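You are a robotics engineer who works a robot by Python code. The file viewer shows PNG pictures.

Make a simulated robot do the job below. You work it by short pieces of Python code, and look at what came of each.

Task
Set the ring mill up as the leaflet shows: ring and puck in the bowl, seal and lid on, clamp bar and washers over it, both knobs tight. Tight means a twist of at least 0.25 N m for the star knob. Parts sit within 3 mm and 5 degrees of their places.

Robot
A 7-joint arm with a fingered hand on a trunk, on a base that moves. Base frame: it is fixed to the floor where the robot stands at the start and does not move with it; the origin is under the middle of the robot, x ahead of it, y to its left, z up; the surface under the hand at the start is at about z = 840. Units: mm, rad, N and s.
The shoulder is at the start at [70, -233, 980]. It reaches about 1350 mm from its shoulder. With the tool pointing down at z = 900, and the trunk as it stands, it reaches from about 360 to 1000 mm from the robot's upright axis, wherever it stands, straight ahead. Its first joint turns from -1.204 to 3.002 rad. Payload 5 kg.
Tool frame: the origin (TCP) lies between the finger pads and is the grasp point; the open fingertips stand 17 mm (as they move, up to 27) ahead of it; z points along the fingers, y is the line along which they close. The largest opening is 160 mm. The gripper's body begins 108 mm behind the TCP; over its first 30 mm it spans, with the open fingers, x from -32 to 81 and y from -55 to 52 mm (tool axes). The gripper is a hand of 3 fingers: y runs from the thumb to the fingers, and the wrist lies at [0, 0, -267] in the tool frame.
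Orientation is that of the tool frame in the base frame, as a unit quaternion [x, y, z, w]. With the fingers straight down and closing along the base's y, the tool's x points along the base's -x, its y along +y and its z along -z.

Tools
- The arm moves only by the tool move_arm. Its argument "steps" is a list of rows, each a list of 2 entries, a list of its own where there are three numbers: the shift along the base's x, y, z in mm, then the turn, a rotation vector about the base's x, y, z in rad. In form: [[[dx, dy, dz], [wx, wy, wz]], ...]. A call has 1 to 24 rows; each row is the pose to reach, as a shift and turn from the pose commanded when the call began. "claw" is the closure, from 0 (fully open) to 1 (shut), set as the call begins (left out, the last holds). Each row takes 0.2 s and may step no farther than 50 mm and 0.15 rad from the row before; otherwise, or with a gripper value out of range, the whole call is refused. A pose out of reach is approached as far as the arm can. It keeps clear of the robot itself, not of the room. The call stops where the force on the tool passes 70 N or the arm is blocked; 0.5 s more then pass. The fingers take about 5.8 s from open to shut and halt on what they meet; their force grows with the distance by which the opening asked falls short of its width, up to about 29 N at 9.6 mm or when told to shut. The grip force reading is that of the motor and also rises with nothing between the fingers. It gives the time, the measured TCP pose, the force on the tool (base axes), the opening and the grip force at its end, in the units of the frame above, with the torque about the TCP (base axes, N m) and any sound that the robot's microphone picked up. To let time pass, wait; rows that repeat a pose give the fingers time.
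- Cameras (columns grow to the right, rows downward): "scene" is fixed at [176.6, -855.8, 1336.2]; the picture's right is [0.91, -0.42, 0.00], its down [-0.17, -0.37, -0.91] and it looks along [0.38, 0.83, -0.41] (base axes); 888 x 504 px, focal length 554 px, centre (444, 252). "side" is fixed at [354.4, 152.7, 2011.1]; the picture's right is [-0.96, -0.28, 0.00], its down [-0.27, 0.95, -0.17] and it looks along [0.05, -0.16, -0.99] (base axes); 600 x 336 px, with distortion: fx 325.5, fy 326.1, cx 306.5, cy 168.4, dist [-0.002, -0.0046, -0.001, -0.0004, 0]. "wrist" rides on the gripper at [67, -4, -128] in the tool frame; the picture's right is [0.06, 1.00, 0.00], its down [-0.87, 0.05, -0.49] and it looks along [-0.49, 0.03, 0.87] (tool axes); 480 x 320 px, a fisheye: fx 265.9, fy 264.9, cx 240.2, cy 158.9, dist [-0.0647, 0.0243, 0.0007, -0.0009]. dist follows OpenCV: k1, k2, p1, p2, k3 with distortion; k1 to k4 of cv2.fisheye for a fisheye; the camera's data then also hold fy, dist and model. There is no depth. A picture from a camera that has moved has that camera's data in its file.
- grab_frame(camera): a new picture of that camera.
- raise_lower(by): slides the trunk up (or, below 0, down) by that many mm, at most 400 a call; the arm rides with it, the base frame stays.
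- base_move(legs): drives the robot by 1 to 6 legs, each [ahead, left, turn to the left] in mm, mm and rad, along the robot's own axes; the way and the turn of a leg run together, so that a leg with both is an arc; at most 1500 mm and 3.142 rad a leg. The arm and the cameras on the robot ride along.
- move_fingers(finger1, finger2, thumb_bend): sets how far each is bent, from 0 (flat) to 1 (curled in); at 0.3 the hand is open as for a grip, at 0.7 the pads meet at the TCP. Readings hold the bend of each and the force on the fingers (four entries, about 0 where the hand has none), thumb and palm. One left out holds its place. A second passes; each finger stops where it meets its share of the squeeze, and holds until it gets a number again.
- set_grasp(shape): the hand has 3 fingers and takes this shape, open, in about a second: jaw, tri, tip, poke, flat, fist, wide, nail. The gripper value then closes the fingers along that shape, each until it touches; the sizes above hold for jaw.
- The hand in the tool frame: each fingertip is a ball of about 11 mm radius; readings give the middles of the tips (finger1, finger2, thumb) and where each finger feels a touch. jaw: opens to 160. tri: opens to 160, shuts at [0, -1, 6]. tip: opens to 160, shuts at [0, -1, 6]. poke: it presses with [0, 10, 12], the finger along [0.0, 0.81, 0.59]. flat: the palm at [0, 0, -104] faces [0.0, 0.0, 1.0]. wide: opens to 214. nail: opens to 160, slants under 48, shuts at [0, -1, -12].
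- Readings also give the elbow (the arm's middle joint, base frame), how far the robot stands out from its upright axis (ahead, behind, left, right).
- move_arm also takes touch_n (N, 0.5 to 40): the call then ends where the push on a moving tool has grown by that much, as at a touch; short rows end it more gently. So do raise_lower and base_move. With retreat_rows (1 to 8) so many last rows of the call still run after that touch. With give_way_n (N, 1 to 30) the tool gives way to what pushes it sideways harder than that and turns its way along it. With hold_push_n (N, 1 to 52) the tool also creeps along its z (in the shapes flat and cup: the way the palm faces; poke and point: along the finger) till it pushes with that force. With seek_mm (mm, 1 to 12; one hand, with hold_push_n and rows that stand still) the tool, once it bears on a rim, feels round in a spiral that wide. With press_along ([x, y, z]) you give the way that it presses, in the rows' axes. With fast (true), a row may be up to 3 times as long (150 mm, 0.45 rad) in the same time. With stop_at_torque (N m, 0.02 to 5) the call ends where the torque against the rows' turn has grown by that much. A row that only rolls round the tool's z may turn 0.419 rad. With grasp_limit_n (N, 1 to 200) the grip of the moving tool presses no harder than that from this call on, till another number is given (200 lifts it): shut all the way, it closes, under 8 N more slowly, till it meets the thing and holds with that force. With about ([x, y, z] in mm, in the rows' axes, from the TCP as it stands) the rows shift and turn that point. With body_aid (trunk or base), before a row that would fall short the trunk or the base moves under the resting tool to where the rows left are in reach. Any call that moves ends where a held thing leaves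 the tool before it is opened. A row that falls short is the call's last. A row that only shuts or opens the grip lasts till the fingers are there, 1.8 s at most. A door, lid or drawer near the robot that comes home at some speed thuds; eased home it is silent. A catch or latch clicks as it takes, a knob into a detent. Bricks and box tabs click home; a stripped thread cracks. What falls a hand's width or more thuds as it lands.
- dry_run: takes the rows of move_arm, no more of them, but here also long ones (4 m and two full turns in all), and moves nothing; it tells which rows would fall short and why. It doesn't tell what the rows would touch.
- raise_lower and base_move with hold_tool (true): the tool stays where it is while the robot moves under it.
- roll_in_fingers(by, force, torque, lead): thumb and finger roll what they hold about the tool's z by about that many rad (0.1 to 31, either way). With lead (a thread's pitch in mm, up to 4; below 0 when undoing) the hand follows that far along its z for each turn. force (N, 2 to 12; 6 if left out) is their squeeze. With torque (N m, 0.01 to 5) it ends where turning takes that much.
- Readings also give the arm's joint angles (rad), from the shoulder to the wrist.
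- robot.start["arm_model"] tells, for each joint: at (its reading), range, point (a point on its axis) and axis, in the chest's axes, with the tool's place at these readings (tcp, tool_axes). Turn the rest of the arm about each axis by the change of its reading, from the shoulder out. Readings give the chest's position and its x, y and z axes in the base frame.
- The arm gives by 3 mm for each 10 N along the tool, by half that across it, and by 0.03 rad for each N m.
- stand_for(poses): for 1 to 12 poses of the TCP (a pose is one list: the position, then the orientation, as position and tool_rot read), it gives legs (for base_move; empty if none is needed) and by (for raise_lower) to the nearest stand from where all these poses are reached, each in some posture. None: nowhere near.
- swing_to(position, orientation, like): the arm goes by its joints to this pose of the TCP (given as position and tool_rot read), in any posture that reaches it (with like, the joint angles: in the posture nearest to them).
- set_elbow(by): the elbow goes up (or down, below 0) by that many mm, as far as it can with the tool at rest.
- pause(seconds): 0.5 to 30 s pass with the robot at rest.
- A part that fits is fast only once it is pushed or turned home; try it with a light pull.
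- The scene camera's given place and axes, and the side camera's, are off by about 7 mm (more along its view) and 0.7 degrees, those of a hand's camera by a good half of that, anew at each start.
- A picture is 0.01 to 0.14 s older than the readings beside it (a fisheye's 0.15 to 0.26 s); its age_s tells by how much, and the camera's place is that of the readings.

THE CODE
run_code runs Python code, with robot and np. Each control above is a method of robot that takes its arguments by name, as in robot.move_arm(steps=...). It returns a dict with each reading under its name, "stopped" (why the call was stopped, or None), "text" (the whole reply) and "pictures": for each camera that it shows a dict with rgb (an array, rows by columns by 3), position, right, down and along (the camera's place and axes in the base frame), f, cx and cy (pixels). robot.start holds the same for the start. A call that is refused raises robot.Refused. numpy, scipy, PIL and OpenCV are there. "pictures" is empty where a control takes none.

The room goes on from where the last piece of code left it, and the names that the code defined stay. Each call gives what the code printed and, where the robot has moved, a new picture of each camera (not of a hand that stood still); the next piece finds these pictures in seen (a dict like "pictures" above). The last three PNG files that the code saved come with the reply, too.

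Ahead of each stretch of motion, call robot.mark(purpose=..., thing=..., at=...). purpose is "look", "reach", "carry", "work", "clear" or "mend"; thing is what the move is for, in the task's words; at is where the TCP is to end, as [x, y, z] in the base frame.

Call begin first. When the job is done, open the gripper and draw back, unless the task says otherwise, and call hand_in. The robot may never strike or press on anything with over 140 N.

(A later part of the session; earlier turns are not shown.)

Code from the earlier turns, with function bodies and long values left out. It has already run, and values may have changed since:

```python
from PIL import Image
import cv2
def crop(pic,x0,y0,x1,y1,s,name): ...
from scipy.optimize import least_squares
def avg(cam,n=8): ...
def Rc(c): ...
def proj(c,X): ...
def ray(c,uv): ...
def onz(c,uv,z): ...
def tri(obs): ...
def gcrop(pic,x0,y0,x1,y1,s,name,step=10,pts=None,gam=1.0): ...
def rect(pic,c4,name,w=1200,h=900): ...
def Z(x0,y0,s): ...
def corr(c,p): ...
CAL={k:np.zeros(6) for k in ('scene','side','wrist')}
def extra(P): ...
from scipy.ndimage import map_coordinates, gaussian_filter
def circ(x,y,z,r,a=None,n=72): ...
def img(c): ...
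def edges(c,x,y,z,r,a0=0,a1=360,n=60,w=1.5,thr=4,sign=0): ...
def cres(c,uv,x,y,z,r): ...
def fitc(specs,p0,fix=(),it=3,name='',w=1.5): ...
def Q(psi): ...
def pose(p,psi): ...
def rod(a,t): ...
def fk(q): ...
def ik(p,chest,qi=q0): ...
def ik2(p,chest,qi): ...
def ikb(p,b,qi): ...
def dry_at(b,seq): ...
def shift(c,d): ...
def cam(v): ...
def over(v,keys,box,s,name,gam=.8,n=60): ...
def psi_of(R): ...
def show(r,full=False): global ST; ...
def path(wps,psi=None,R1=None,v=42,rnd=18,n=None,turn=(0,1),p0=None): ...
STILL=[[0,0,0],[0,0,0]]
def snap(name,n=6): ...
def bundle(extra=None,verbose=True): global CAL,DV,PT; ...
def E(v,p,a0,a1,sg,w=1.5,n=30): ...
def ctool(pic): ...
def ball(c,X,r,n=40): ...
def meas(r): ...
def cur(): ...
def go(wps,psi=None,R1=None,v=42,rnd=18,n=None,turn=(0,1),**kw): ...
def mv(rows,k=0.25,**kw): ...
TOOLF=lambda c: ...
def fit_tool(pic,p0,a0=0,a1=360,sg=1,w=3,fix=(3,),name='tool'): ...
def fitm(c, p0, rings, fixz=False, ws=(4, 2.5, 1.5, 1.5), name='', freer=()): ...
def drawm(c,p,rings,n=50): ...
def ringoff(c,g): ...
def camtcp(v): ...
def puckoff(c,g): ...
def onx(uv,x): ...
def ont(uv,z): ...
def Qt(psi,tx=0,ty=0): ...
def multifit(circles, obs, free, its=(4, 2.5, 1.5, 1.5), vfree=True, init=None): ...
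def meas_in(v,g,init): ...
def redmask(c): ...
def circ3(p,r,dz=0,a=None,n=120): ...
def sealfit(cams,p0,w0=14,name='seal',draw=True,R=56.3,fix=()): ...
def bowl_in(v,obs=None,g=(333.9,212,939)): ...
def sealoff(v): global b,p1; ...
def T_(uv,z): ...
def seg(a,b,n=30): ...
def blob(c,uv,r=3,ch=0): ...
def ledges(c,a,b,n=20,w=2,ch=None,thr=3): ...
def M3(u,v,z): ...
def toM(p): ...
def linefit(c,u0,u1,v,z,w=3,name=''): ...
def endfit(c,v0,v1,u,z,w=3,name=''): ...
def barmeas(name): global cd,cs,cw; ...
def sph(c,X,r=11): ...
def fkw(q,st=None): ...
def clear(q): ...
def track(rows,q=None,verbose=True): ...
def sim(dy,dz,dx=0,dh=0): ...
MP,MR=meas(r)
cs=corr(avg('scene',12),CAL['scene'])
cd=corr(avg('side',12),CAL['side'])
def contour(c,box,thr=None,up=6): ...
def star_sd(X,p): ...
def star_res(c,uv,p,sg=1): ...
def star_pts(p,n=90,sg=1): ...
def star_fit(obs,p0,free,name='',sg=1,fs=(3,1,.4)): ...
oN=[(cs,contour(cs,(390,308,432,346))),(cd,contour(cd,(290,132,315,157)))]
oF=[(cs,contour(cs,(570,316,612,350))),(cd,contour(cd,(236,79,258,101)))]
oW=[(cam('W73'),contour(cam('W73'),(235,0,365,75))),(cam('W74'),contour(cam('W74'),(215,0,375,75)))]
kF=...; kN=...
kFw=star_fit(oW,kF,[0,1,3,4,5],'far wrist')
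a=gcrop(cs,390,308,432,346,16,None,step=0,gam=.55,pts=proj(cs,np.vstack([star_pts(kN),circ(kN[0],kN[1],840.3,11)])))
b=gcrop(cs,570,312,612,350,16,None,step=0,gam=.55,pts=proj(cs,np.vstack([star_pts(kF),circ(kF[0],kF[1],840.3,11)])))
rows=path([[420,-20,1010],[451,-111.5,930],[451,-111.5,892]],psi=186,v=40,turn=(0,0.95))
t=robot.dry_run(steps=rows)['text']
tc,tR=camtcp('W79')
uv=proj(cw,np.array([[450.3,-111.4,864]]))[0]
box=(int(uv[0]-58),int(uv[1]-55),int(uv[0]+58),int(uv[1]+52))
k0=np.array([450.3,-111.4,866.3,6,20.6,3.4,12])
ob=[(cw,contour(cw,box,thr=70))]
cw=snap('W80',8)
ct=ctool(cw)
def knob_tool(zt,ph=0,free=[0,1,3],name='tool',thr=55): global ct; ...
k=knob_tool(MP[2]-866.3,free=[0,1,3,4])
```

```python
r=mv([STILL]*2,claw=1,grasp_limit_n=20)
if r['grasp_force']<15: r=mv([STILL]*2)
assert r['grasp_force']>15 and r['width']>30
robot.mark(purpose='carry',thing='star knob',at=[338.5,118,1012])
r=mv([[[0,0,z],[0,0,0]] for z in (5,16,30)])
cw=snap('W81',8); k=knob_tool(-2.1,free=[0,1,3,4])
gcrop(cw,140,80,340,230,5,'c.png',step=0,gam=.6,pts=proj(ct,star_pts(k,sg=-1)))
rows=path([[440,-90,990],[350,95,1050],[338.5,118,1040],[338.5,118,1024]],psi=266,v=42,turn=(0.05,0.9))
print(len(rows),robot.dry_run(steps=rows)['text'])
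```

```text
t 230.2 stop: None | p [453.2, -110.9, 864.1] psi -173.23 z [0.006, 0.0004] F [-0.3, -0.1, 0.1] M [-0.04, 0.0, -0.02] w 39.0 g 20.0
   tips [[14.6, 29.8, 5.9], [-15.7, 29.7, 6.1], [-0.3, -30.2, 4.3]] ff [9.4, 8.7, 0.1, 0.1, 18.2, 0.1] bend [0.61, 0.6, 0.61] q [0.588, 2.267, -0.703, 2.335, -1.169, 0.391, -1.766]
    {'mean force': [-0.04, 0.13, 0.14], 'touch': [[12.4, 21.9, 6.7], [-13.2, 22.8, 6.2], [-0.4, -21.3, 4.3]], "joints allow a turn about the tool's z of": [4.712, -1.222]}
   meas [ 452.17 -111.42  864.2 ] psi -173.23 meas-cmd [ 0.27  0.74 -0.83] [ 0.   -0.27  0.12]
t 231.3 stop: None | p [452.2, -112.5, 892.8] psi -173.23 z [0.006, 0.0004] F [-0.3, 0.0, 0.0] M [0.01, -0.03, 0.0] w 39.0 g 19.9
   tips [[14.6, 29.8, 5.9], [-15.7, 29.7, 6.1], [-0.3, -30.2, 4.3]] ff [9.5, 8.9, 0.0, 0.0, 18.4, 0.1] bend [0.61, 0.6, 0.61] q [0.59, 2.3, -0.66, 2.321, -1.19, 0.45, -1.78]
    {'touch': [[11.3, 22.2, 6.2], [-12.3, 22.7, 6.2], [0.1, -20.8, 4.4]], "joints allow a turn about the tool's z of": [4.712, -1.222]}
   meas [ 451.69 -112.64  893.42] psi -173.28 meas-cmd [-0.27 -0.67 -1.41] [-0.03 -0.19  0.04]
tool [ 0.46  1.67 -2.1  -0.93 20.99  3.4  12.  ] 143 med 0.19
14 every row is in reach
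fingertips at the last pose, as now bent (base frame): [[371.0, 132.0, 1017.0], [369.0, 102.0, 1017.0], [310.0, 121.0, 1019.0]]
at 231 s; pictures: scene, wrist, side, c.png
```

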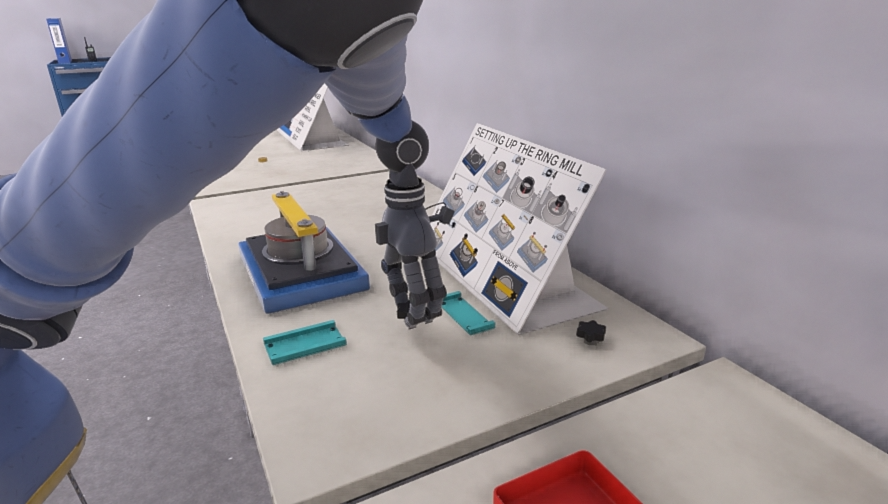

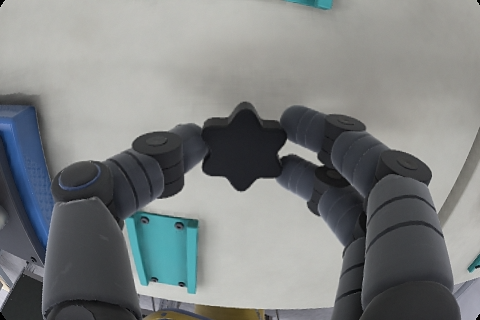

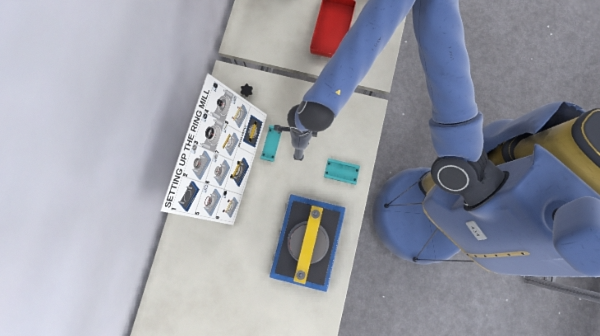

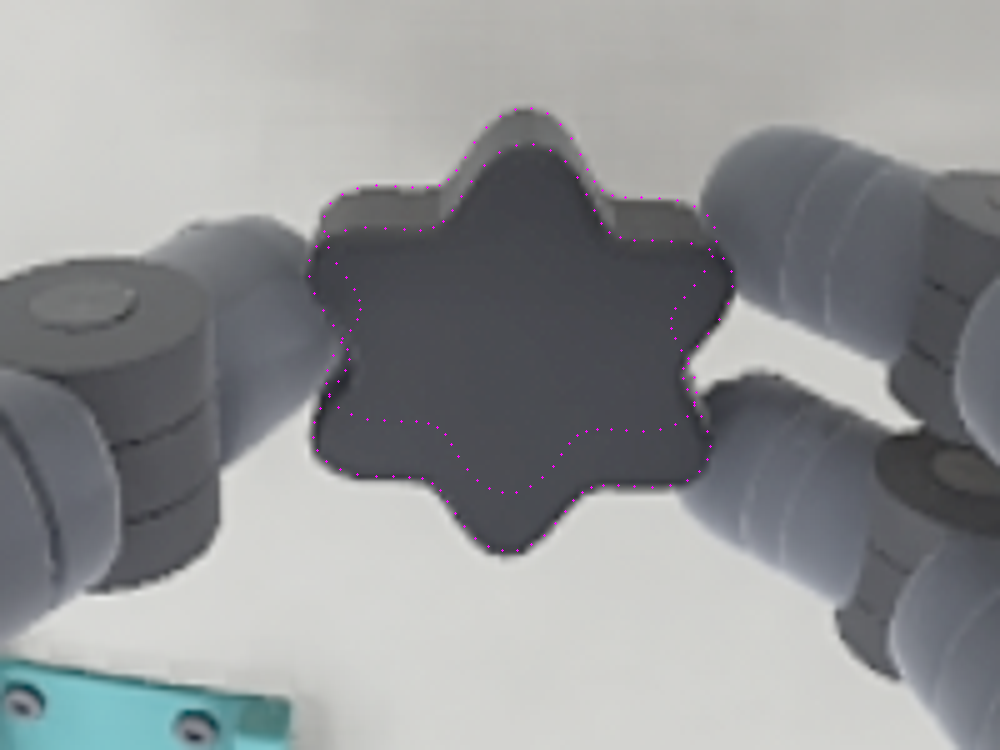

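```python
r=go([[440,-90,990],[350,95,1050],[337.1,117.5,1040],[337.1,117.5,1020]],psi=266,v=42,turn=(0.05,0.9))
cw=snap('W82',8); k=knob_tool(-2.1,free=[0,1,3,4])
cs=corr(avg('scene',12),CAL['scene'])
gcrop(cw,120,0,360,250,4,'c.png',step=0,gam=.7)
gcrop(cs,275,180,335,240,14,'a.png',step=0,gam=.7)
```

```text
t 234.4 stop: None | p [339.3, 116.8, 1022.2] psi -93.81 z [-0.0028, 0.0001] F [0.9, 0.5, -1.6] M [-0.01, 0.0, -0.02] w 38.9 g 20.2
   tips [[14.6, 29.8, 5.9], [-15.7, 29.7, 6.1], [-0.3, -30.2, 4.3]] ff [9.3, 8.8, 0.1, 0.0, 18.5, 0.1] bend [0.61, 0.6, 0.61] q [0.11, 2.351, 0.175, 2.306, -1.157, 0.737, -2.644]
    {'touch': [[11.8, 22.0, 6.2], [-13.2, 23.6, 6.2], [-0.5, -21.4, 3.7]], "joints allow a turn about the tool's z of": [5.585, -0.349]}
   meas [ 338.34  116.27 1021.79] psi -93.82 meas-cmd [ 1.24 -1.23  1.79] [0.02 0.22 0.18]
tool [ 0.48  1.63 -2.1  -0.95 21.09  3.4  12.  ] 143 med 0.16
at 234 s; pictures: scene, wrist, side, c.png, a.png
```

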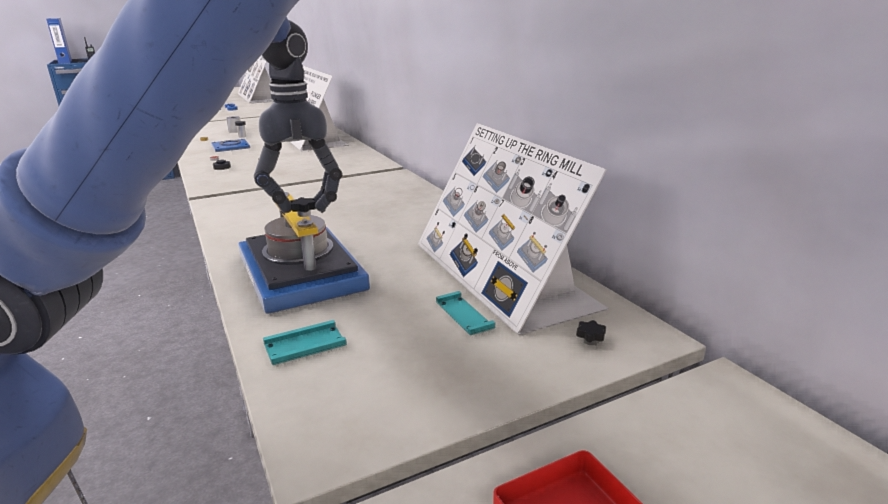

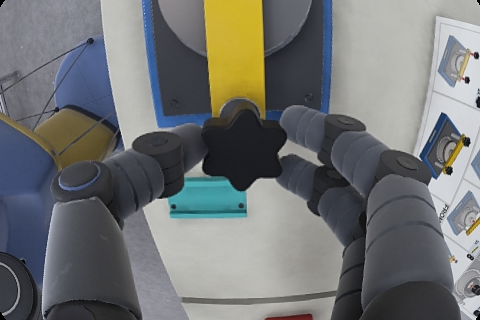

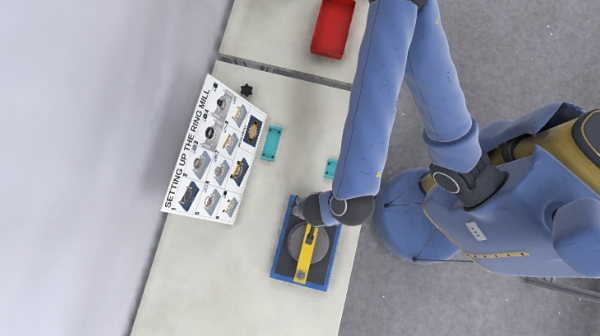

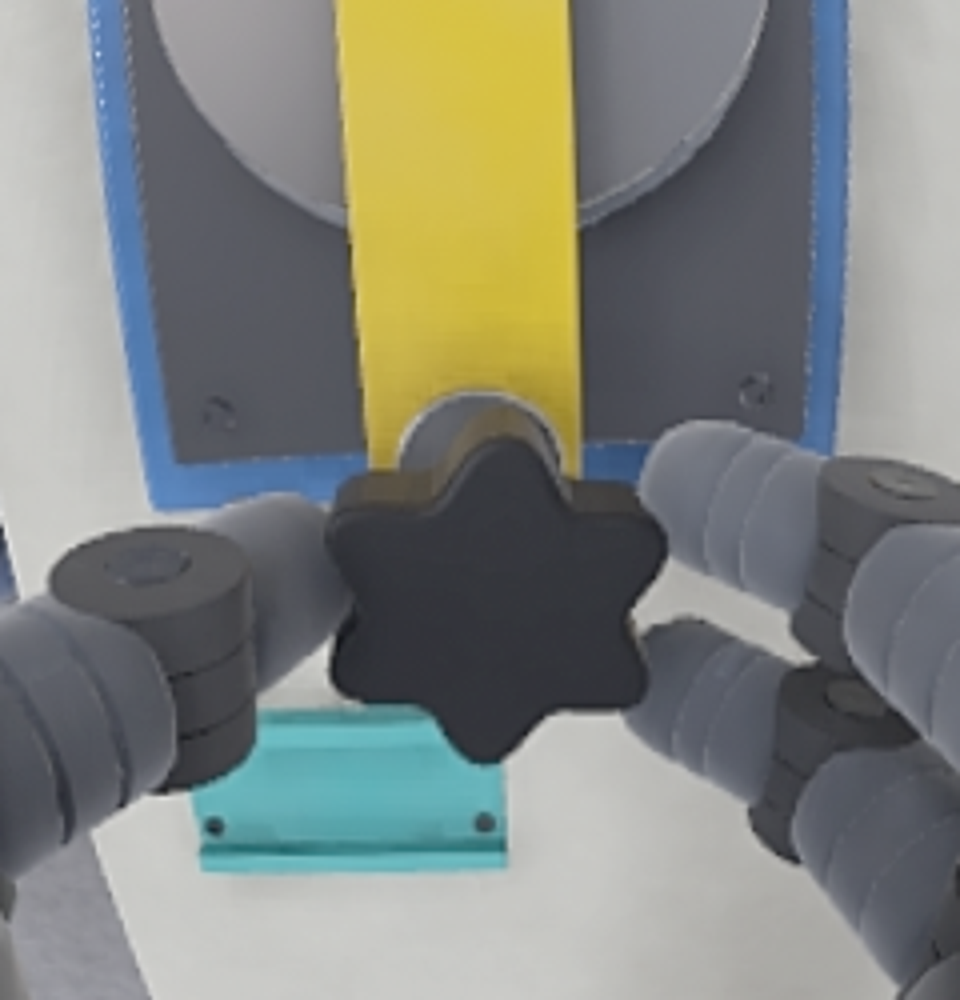

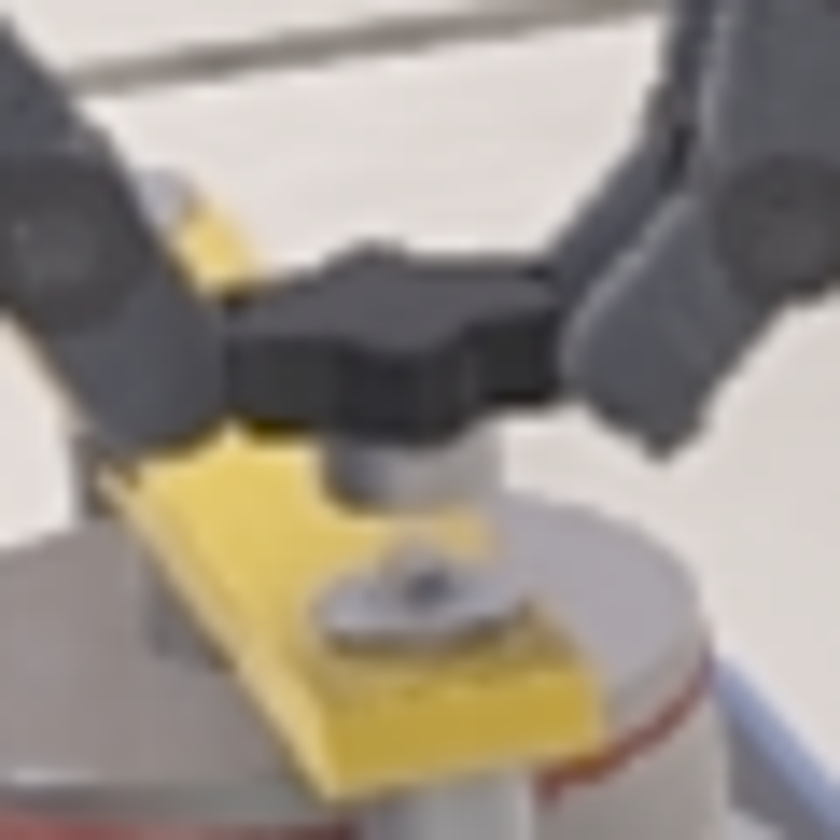

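```python
zw=MP[2]-983
p0=ont(Z(120,0,4)(480,394),zw)-[13.9,0,0]
pw=fitm(ct,p0,[(0,13.9,-85,60,0)],fixz=True,name='washer',ws=(2,1.5,1.5))
pw2=fitm(ct,p0,[(0,13.9,-85,60,1)],fixz=True,name='washer+',ws=(2,1.5,1.5))
dz=MR.inv().apply([0,0,-1.]); off=pw2[:3]-(k[:3]+dz*(zw+2.1)); print('tool off',off,'base',MR.apply(off),'washer base',MP+MR.apply(pw2[:3]),'knob base',MP+MR.apply(k[:3]))
gcrop(cw,200,85,280,135,12,'c.png',step=0,gam=.7,pts=np.vstack([proj(ct,circ(*pw2[:3],13.9)),proj(ct,circ(pw2[0],pw2[1],pw2[2]+4,13.9))]))
kb=MP+MR.apply(k[:3]); kk=np.array([kb[0],kb[1],kb[2],psi_of(MR)+180-k[3],20.8,3.4,12])
gcrop(cs,275,180,335,240,14,'a.png',step=0,gam=.7,pts=proj(cs,np.vstack([star_pts(kk),circ(kb[0],kb[1],kb[2]-26,11),circ(338.5,117.8,983,13.9)])))
```

```text
washer [ 3.52 -0.23 38.79 13.9 ] n [36] med 0.26
washer+ [ 3.49 -0.21 38.79 13.9 ] n [36] med 0.25
tool off [ 3.01 -2.    0.  ] base [-1.79  3.14  0.01] washer base [338.21 119.78 983.  ] knob base [ 340.    116.64 1023.88]
at 234 s; pictures: c.png, a.png
```

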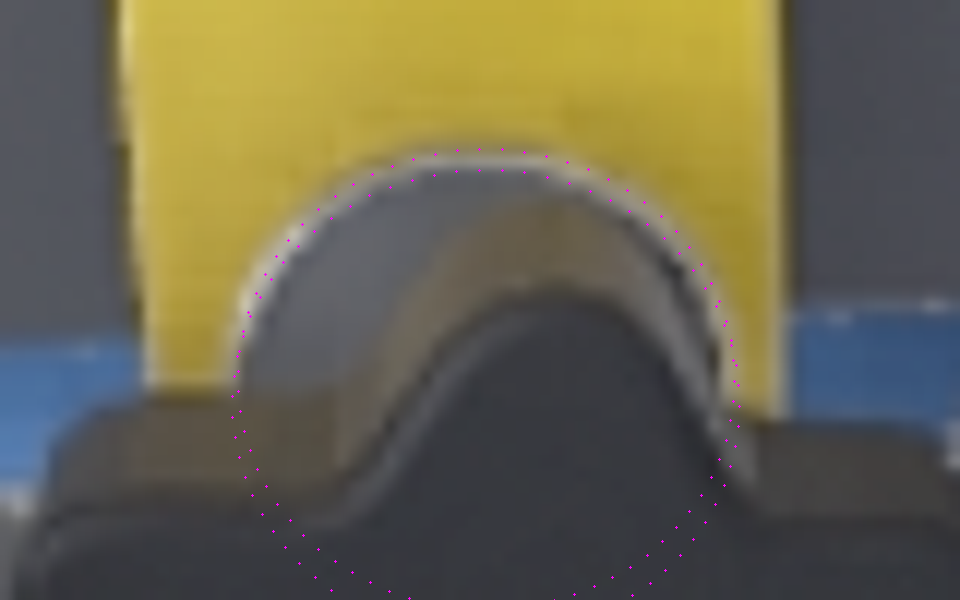

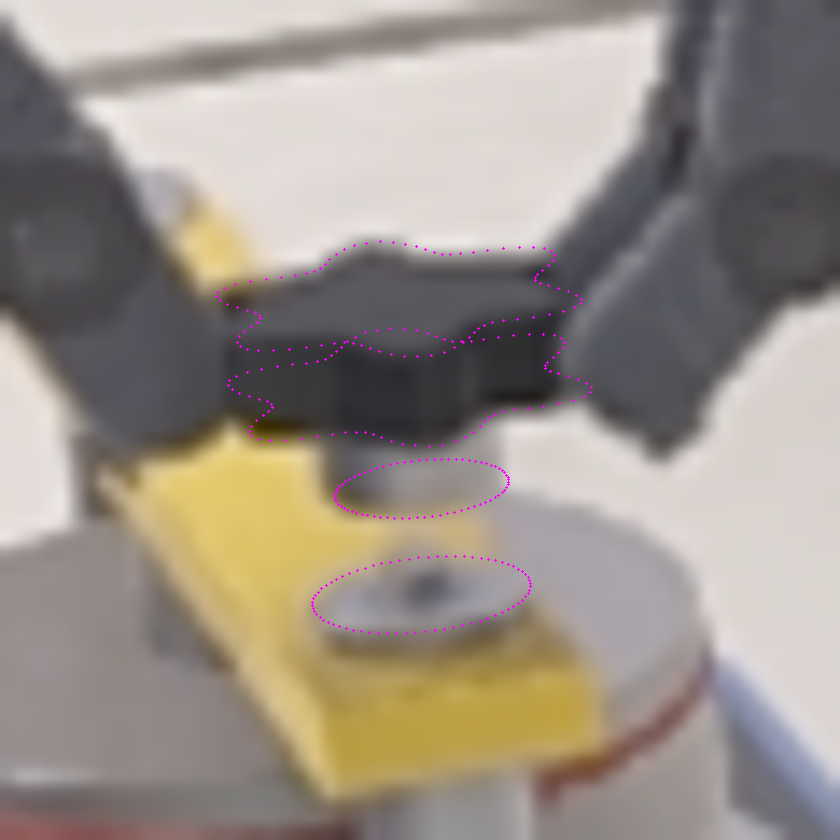

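```python
CP=MP.copy()
d=np.array([-0.8,2.0,0])
rows=[[(d+[0,0,-z]).tolist(),[0,0,0]] for z in (3,5.5,7.5,9,10.5,12,13.5,15)]
r=mv(rows,touch_n=3)
def look(name,box=(275,180,335,240),zt=-2.1):
    global cw,cs,k
    cw=snap(name,8); k=knob_tool(zt,free=[0,1,3,4]); cs=corr(avg('scene',12),CAL['scene'])
    a=gcrop(cw,160,50,320,210,4.5,None,step=0,gam=.7); b=gcrop(cs,*box,12,None,step=0,gam=.7)
    Image.fromarray(np.hstack([a,b])).save('a.png')
look('W83')
```

```text
t 235.8 stop: stopped in row 4: the force on the tool changed by as much as was asked; the commanded pose now lies on the row's line, as far along as the tool got | p [338.7, 118.8, 1012.9] psi -93.89 z [0.0044, 0.0041] F [0.9, -4.4, -0.7] M [0.01, -0.17, -0.02] w 39.3 g 20.3
   tips [[15.6, 29.5, 5.2], [-15.7, 29.7, 6.1], [-0.3, -30.2, 4.3]] ff [9.9, 10.0, 0.0, 0.0, 18.0, 0.0] bend [0.61, 0.6, 0.6] q [0.098, 2.344, 0.178, 2.314, -1.147, 0.716, -2.627]
    {'touch': [[10.7, 22.6, 5.8], [-13.0, 22.5, 6.7], [0.4, -21.4, 3.8]], "joints allow a turn about the tool's z of": [5.585, -0.349], 'stopped in row 4': "the force on the tool changed by as much as was asked; the commanded pose now lies on the row's line, as far along as the tool got"}
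   meas [ 338.35  118.12 1012.55] psi -93.90 meas-cmd [ 0.81 -0.15  5.77] [ 0.24 -0.2   0.05]
   TEXT: ['touch: [[10.7, 22.6, 5.8], [-13.0, 22.5, 6.7], [0.4, -21.4, 3.8]]', "joints allow a turn about the tool's z of: [5.585, -0.349]", "stopped in row 4: the force on the tool changed by as much as was asked; the commanded pose now lies on the row's line, as far along as the tool got"]
tool [-0.08  1.4  -2.1  -0.71 20.99  3.4  12.  ] 139 med 0.13
at 236 s; pictures: scene, wrist, side, a.png
```

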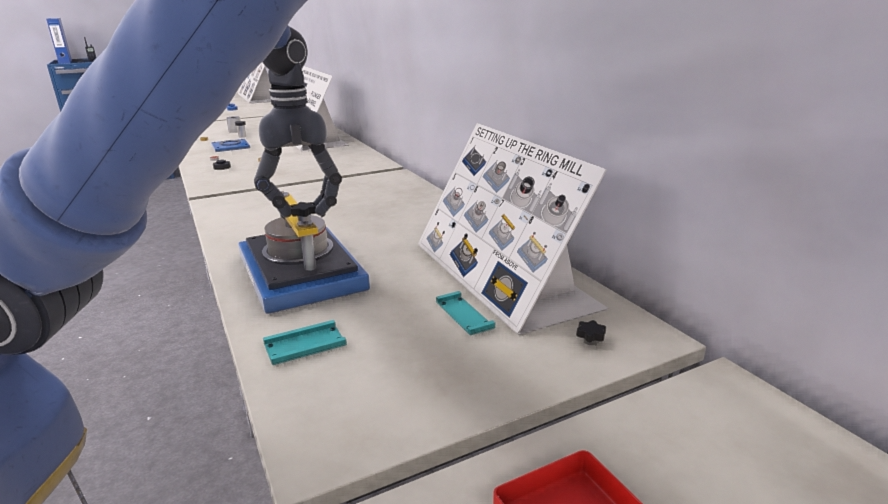

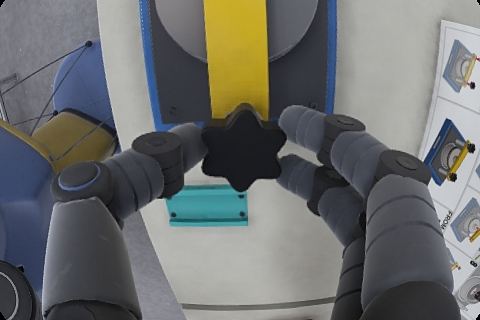

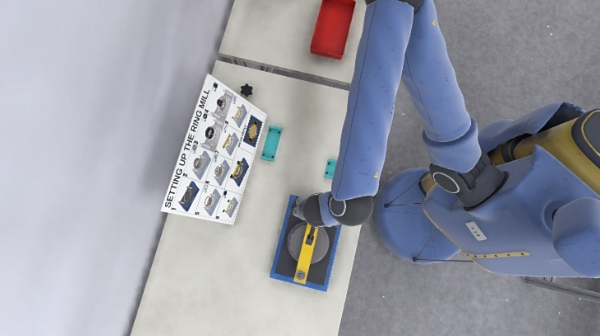

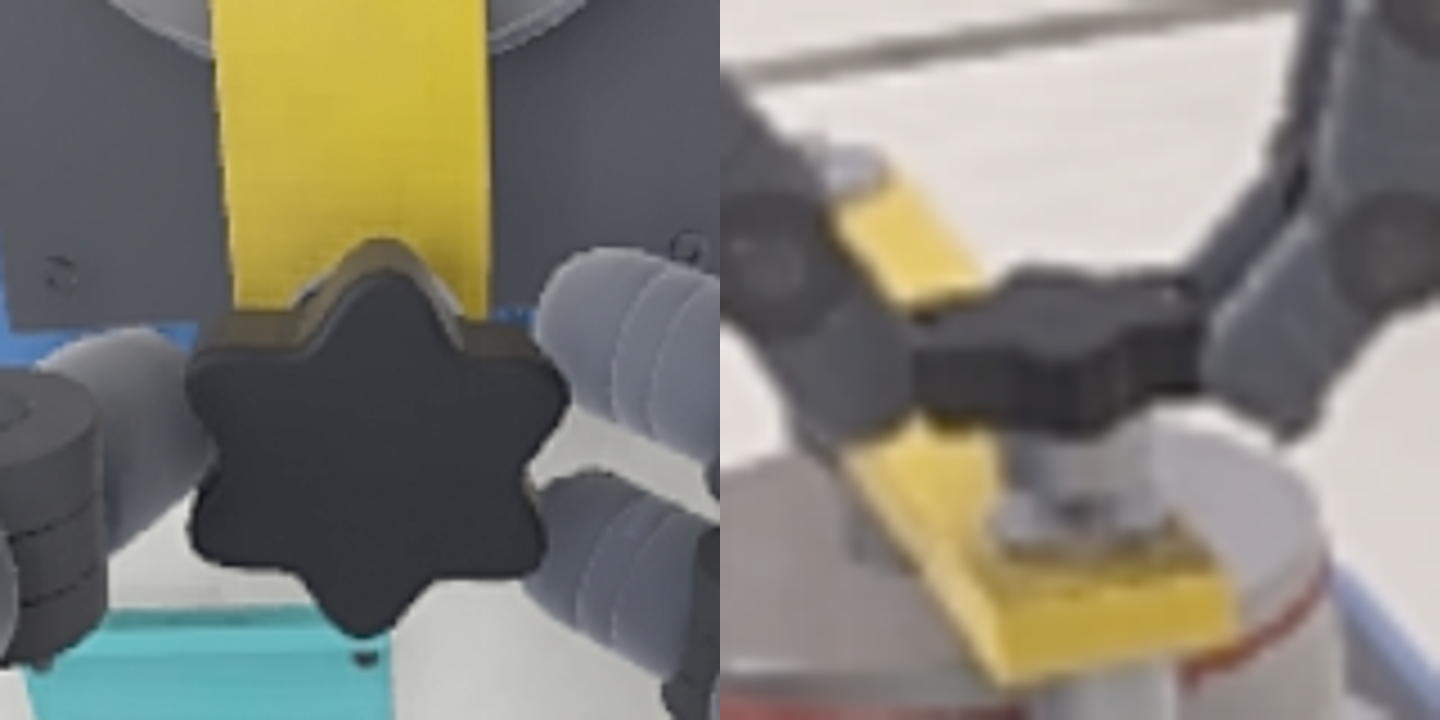

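```python
robot.mark(purpose='work',thing='star knob',at=[338.4,117.6,1007])
def roll_rows(deg,d=(0,0,0),mx=0.40):
    a=np.radians(abs(deg)); 
    for N in range(1,25):
        kk=np.arange(N)+.5; sp=np.minimum(1,np.minimum(kk/1.5,(N-kk)/1.5)); u=np.cumsum(sp)/sp.sum()
        if np.diff(np.r_[0,u]).max()*a<=mx and u[0]*a<0.145: break
    return [[list(map(float,d)),[0,0,float(np.sign(deg)*a*x)]] for x in u]
rows=roll_rows(-300,(0,-0.6,0)); print(len(rows)); t=robot.dry_run(steps=rows)['text']; print(t); assert t.startswith('every')
r=mv(rows,hold_push_n=3,stop_at_torque=0.2)
print(r['text'])
look('W84')
```

```text
15
every row is in reach
fingertips at the last pose, as now bent (base frame): [[341.0, 152.0, 1007.0], [367.0, 137.0, 1007.0], [321.0, 95.0, 1009.0]]
t 240.7 stop: None | p [338.5, 118.9, 1010.5] psi -33.94 z [-0.0076, 0.0023] F [2.5, -0.5, 2.0] M [0.09, -0.04, 0.09] w 39.5 g 20.2
   tips [[15.4, 28.9, 5.8], [-14.7, 28.7, 5.7], [-0.1, -31.6, 3.6]] ff [10.3, 10.0, 0.0, 0.1, 18.9, 0.0] bend [0.62, 0.61, 0.6] q [0.045, 2.22, 0.316, 2.307, -1.316, 0.696, 2.59]
    {'touch': [[11.6, 21.0, 6.4], [-13.7, 21.0, 6.1], [0.0, -22.0, 3.9]], "joints allow a turn about the tool's z of": [0.349, -5.585]}
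   meas [ 338.8   118.45 1011.02] psi -33.86 meas-cmd [ 0.58  0.27 -1.75] [-0.12  0.28  0.04]
   TEXT: ['touch: [[11.6, 21.0, 6.4], [-13.7, 21.0, 6.1], [0.0, -22.0, 3.9]]', "joints allow a turn about the tool's z of: [0.349, -5.585]"]
t: 240.7
position: [338.5, 118.9, 1010.5]
tool_rot: [0.292, 0.957, 0.0, -0.004]
contact_force: [2.5, -0.5, 2.0]
moment: [0.09, -0.04, 0.09]
width: 39.5
grasp_force: 20.2
shape: jaw
bend: [0.62, 0.61, 0.6]
finger forces: [10.3, 10.0, 0.0, 0.1, 18.9, 0.0]
fingertips: [[15.4, 28.9, 5.8], [-14.7, 28.7, 5.7], [-0.1, -31.6, 3.6]]
touch: [[11.6, 21.0, 6.4], [-13.7, 21.0, 6.1], [0.0, -22.0, 3.9]]
joint angles: [0.045, 2.22, 0.316, 2.307, -1.316, 0.696, 2.59]
elbow: [361.0, -320.7, 1411.4]
joints allow a turn about the tool's z of: [0.349, -5.585]
trunk travel left (down, up): [-451.0, 489.0]
robot x, y, heading: [-274.8, -79.5, 1.078]
stands out: [544.0, 280.0, 280.0, 782.0]
chest position: [-270.9, -81.1, 1060.6]
chest axes: [[0.474, 0.8805, -0.0018], [-0.8805, 0.474, 0.0051], [0.0053, -0.0008, 1.0]]
tool [-0.06  0.08 -2.1  -0.51 21.13  3.4  12.  ] 136 med 0.13
at 241 s; pictures: scene, wrist, side, a.png
```

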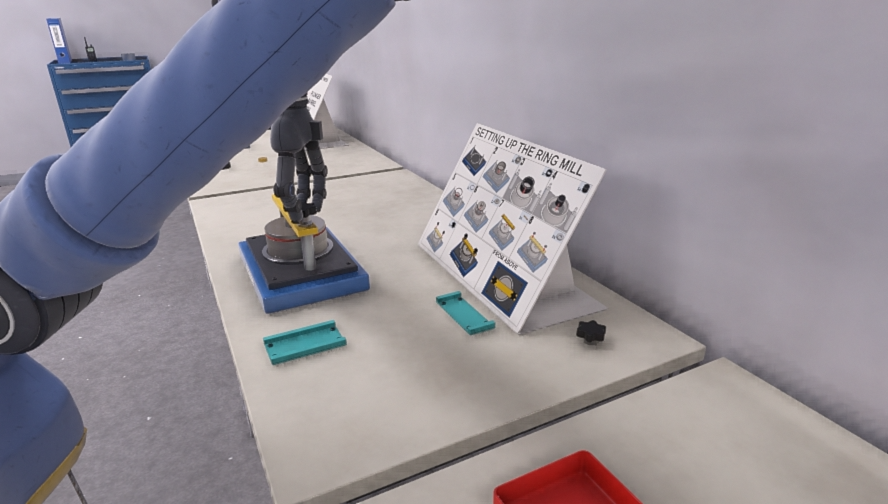

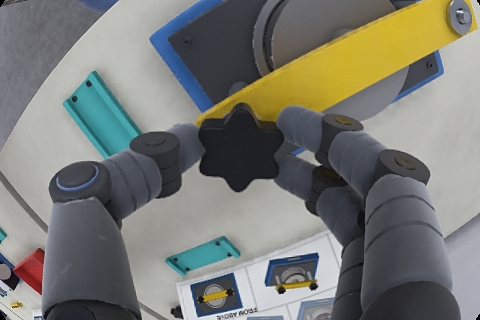

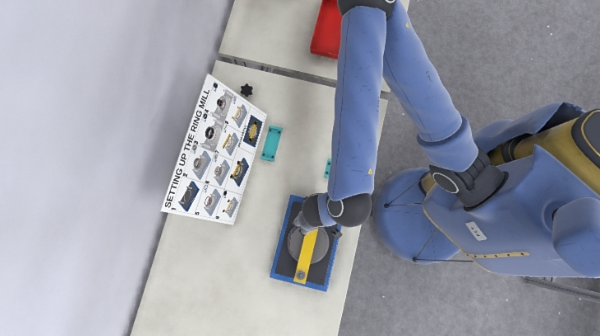

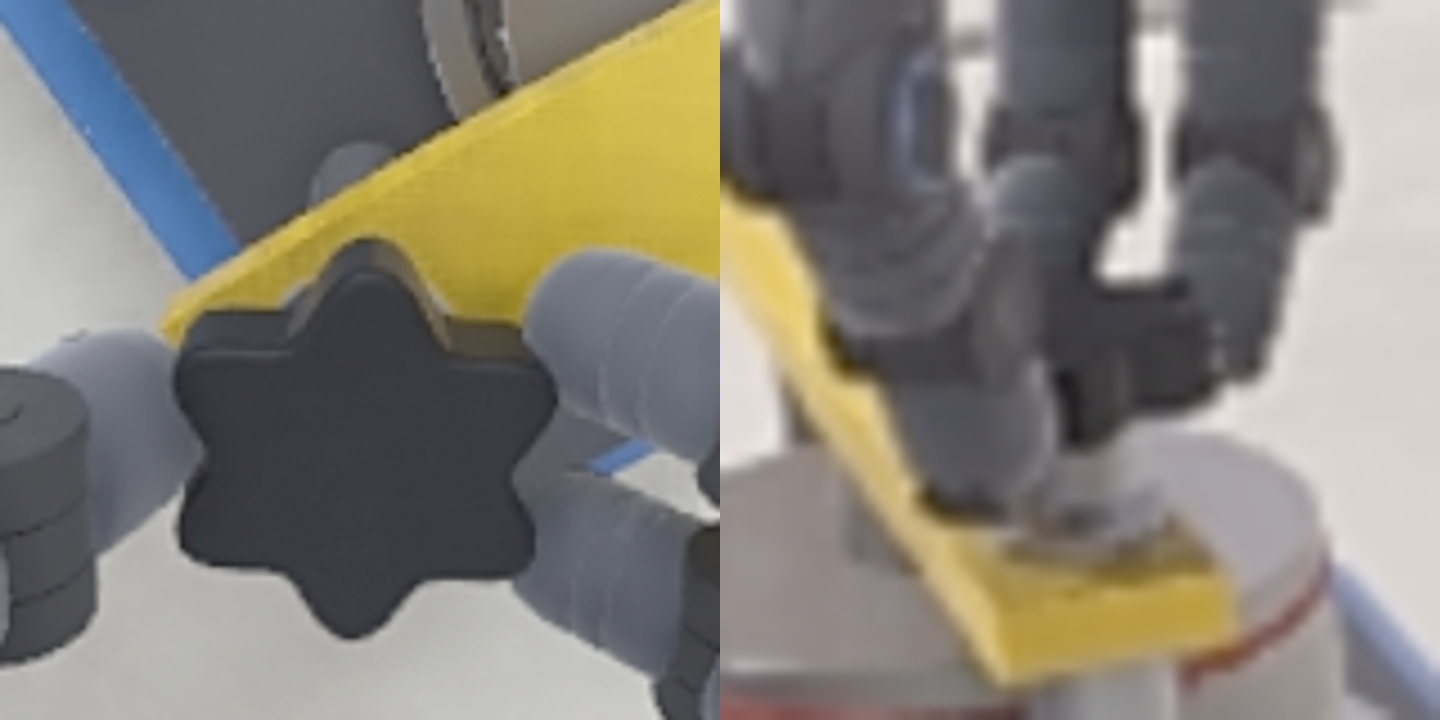

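```python
def back(deg=300,d=(0,0,0)):
    return mv([STILL]+roll_rows(deg,d),claw=1-58/160)
r=back()
look('W85')
```

```text
t 245.3 stop: None | p [338.4, 118.0, 1008.9] psi -93.56 z [-0.0041, 0.0044] F [-0.5, 0.0, -0.7] M [-0.02, -0.01, 0.01] w 58.0 g 0.1
   tips [[15.0, 39.4, 6.3], [-14.7, 38.6, 6.0], [-0.5, -39.9, 5.2]] ff [0.1, 0.1, 0.0, 0.0, 0.0, 0.0] bend [0.56, 0.56, 0.56] q [0.099, 2.351, 0.162, 2.316, -1.129, 0.716, -2.632]
    {"joints allow a turn about the tool's z of": [5.585, -0.349]}
   meas [ 337.63  117.64 1009.05] psi -93.61 meas-cmd [-0.79 -0.89 -1.37] [-0.16  0.18  0.26]
tool [-1.07  1.32 -2.1  -0.88 21.21  3.4  12.  ] 144 med 0.15
at 245 s; pictures: scene, wrist, side, a.png
```

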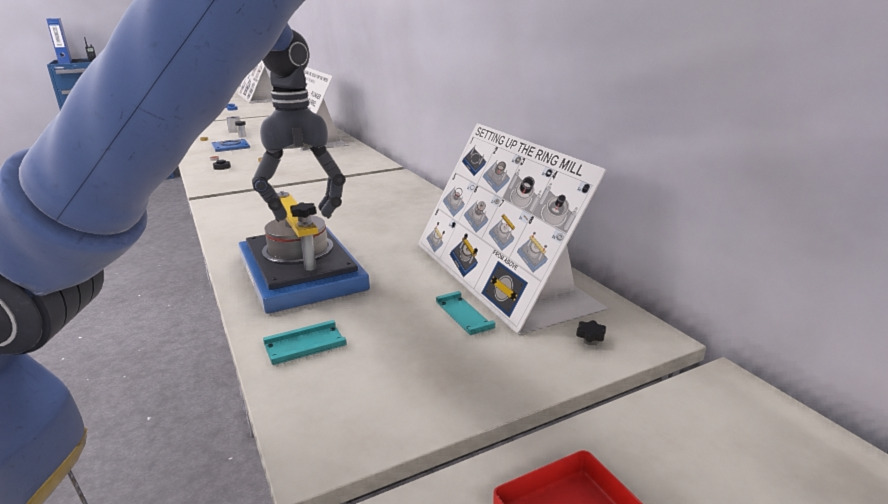

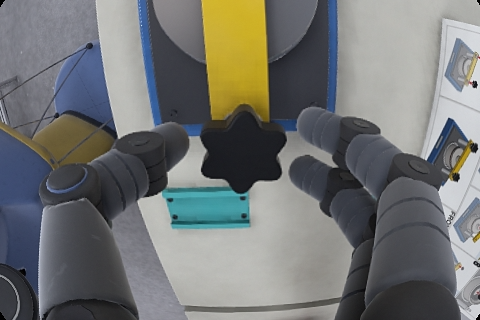

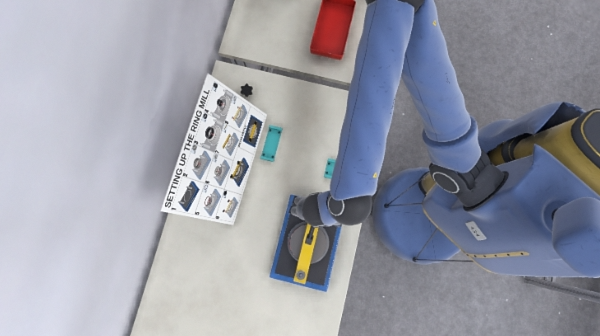

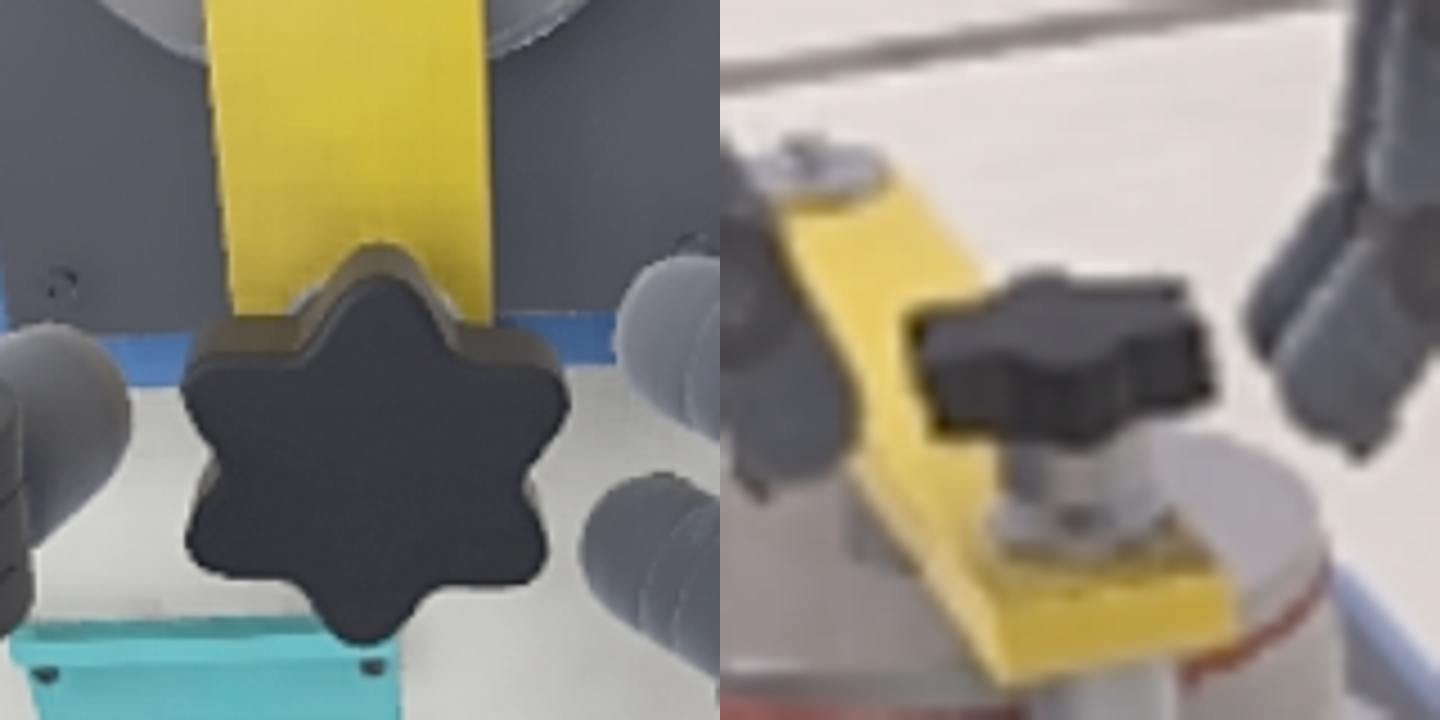

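```python
def knob_h(xy,z0,ph):
    uv=proj(cs,np.array([[xy[0],xy[1],z0-6]]))[0]; box=(int(uv[0]-14),int(uv[1]-9),int(uv[0]+16),int(uv[1]+10))
    return star_fit([(cs,contour(cs,box,thr=80))],[xy[0],xy[1],z0,ph,20.6,3.4,12],[0,2,3],'knob (scene)',fs=(1,.5))
kk=knob_h((338.5,117.8),1013,psi_of(MR)-k[3])
def stroke(deg=-300,d=(0,0,0),tq=0.3,g=20):
    r=mv([[list(map(float,d)),[0,0,0]]],claw=1,grasp_limit_n=g)
    if r['grasp_force']<.8*min(g,28): r=mv([STILL]*2)
    assert r['grasp_force']>.8*min(g,28) and r['width']>34
    return mv(roll_rows(deg),hold_push_n=2,stop_at_torque=tq)
r=stroke()
look('W86')
```

```text
knob (scene) [ 338.01  117.8  1012.52  -97.09   20.6     3.4    12.  ] med 0.64
t 246.9 stop: None | p [338.1, 118.0, 1008.9] psi -93.73 z [-0.0056, 0.003] F [-0.2, 0.5, 0.4] M [0.0, -0.01, 0.01] w 38.8 g 20.1
   tips [[14.7, 30.3, 6.3], [-14.2, 30.9, 6.1], [0.3, -30.2, 4.4]] ff [8.4, 8.4, 0.0, 0.0, 18.4, 0.0] bend [0.61, 0.6, 0.61] q [0.099, 2.351, 0.162, 2.316, -1.129, 0.716, -2.63]
    {'mean force': [-0.4, 0.05, -0.01], 'touch': [[12.1, 23.2, 5.7], [-12.6, 23.2, 6.6], [-0.2, -20.8, 4.0]], "joints allow a turn about the tool's z of": [5.585, -0.349]}
   meas [ 337.35  117.66 1009.04] psi -93.74 meas-cmd [-0.88 -0.65 -1.04] [-0.2   0.17  0.06]
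t 251.8 stop: None | p [338.9, 117.7, 1008.7] psi -34.33 z [-0.0038, 0.0012] F [-1.7, -4.0, 1.2] M [-0.05, 0.06, 0.04] w 38.8 g 19.6
   tips [[15.0, 28.9, 5.7], [-14.2, 30.9, 6.1], [0.3, -30.2, 4.4]] ff [8.9, 8.9, 0.1, 0.1, 21.1, 0.0] bend [0.61, 0.61, 0.6] q [0.047, 2.224, 0.305, 2.313, -1.306, 0.691, 2.602]
    {'touch': [[11.3, 21.6, 6.3], [-13.3, 22.1, 5.7], [-0.2, -20.4, 4.0]], "joints allow a turn about the tool's z of": [0.349, -5.585]}
   meas [ 338.33  118.3  1008.5 ] psi -34.28 meas-cmd [ 0.33  0.15 -1.31] [ 0.02 -0.17 -0.49]
   TEXT: ['touch: [[11.3, 21.6, 6.3], [-13.3, 22.1, 5.7], [-0.2, -20.4, 4.0]]', "joints allow a turn about the tool's z of: [0.349, -5.585]"]
tool [-1.03  0.88 -2.1  -0.22 21.46  3.4  12.  ] 136 med 0.12
at 252 s; pictures: scene, wrist, side, a.png
```

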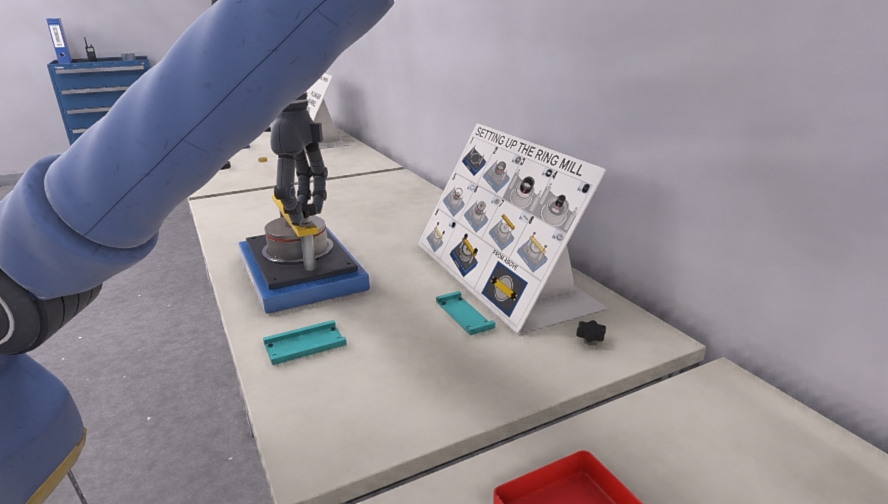

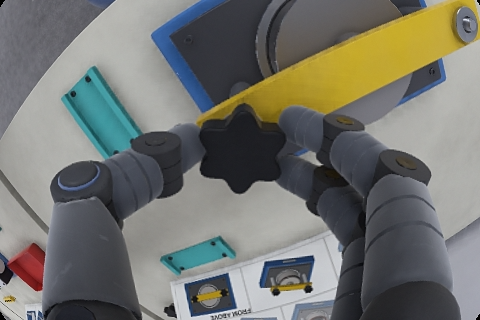

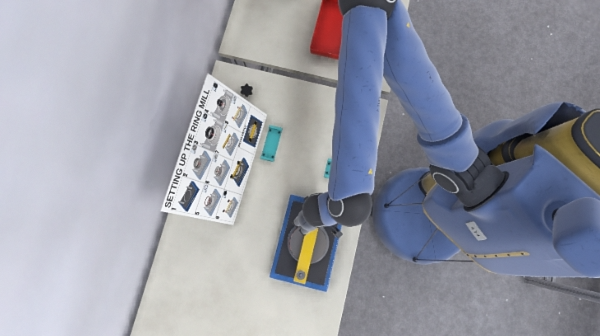

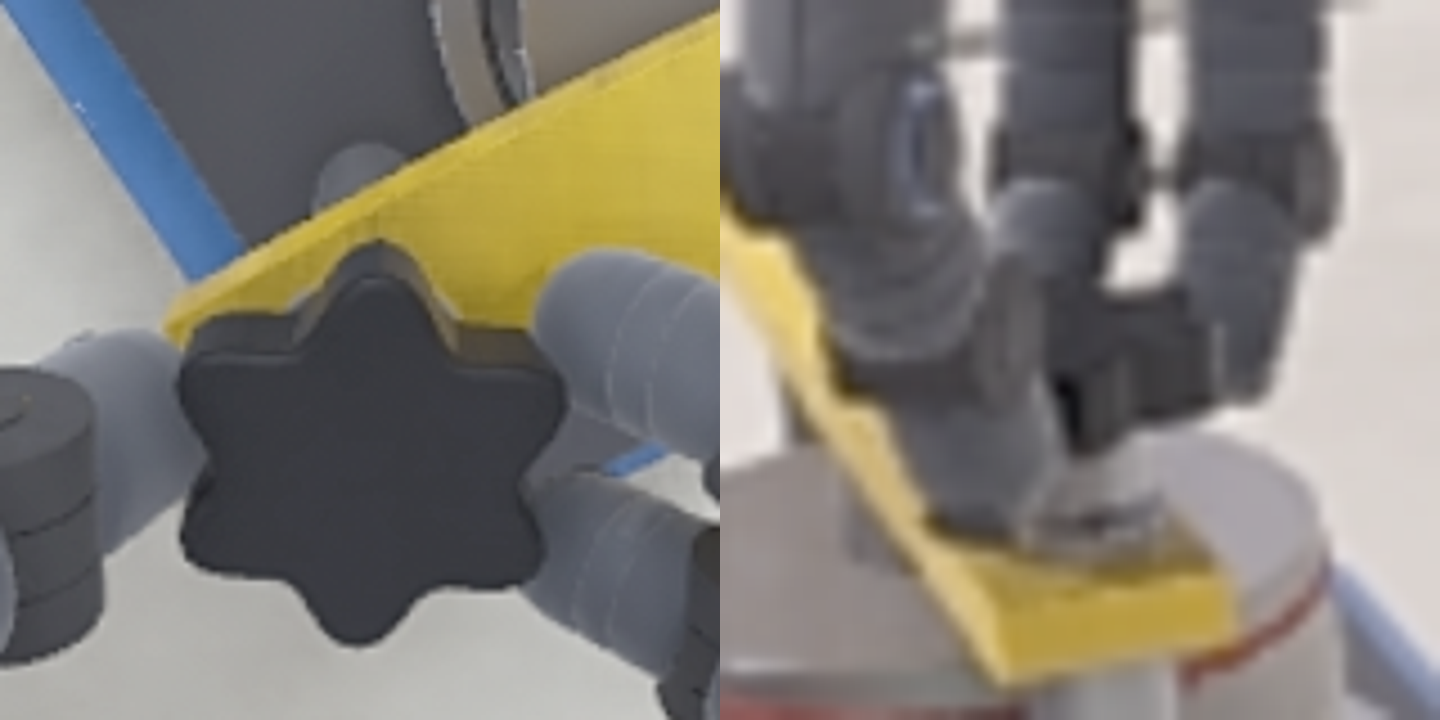

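```python
r=back(d=(0,0,0.8))
look('W87')
kk=knob_h((338.5,117.8),1011,psi_of(MR)-k[3])
```

```text
t 256.4 stop: None | p [339.6, 117.7, 1010.1] psi -93.97 z [-0.0042, 0.0016] F [-0.2, -0.5, -0.1] M [-0.02, -0.01, -0.01] w 58.3 g 0.1
   tips [[15.8, 39.2, 5.5], [-15.5, 38.7, 5.3], [-0.4, -41.3, 5.5]] ff [0.0, 0.1, 0.0, 0.0, 0.0, 0.0] bend [0.56, 0.56, 0.55] q [0.101, 2.356, 0.155, 2.316, -1.124, 0.717, -2.627]
    {"joints allow a turn about the tool's z of": [5.585, -0.349]}
   meas [ 338.74  117.39 1009.73] psi -93.94 meas-cmd [ 0.15 -1.51  0.78] [-0.08  0.23  0.34]
tool [ 0.26  1.36 -2.1   0.01 21.1   3.4  12.  ] 143 med 0.13
knob (scene) [ 337.95  117.8  1011.24  -96.86   20.6     3.4    12.  ] med 0.56
at 256 s; pictures: scene, wrist, side, a.png
```

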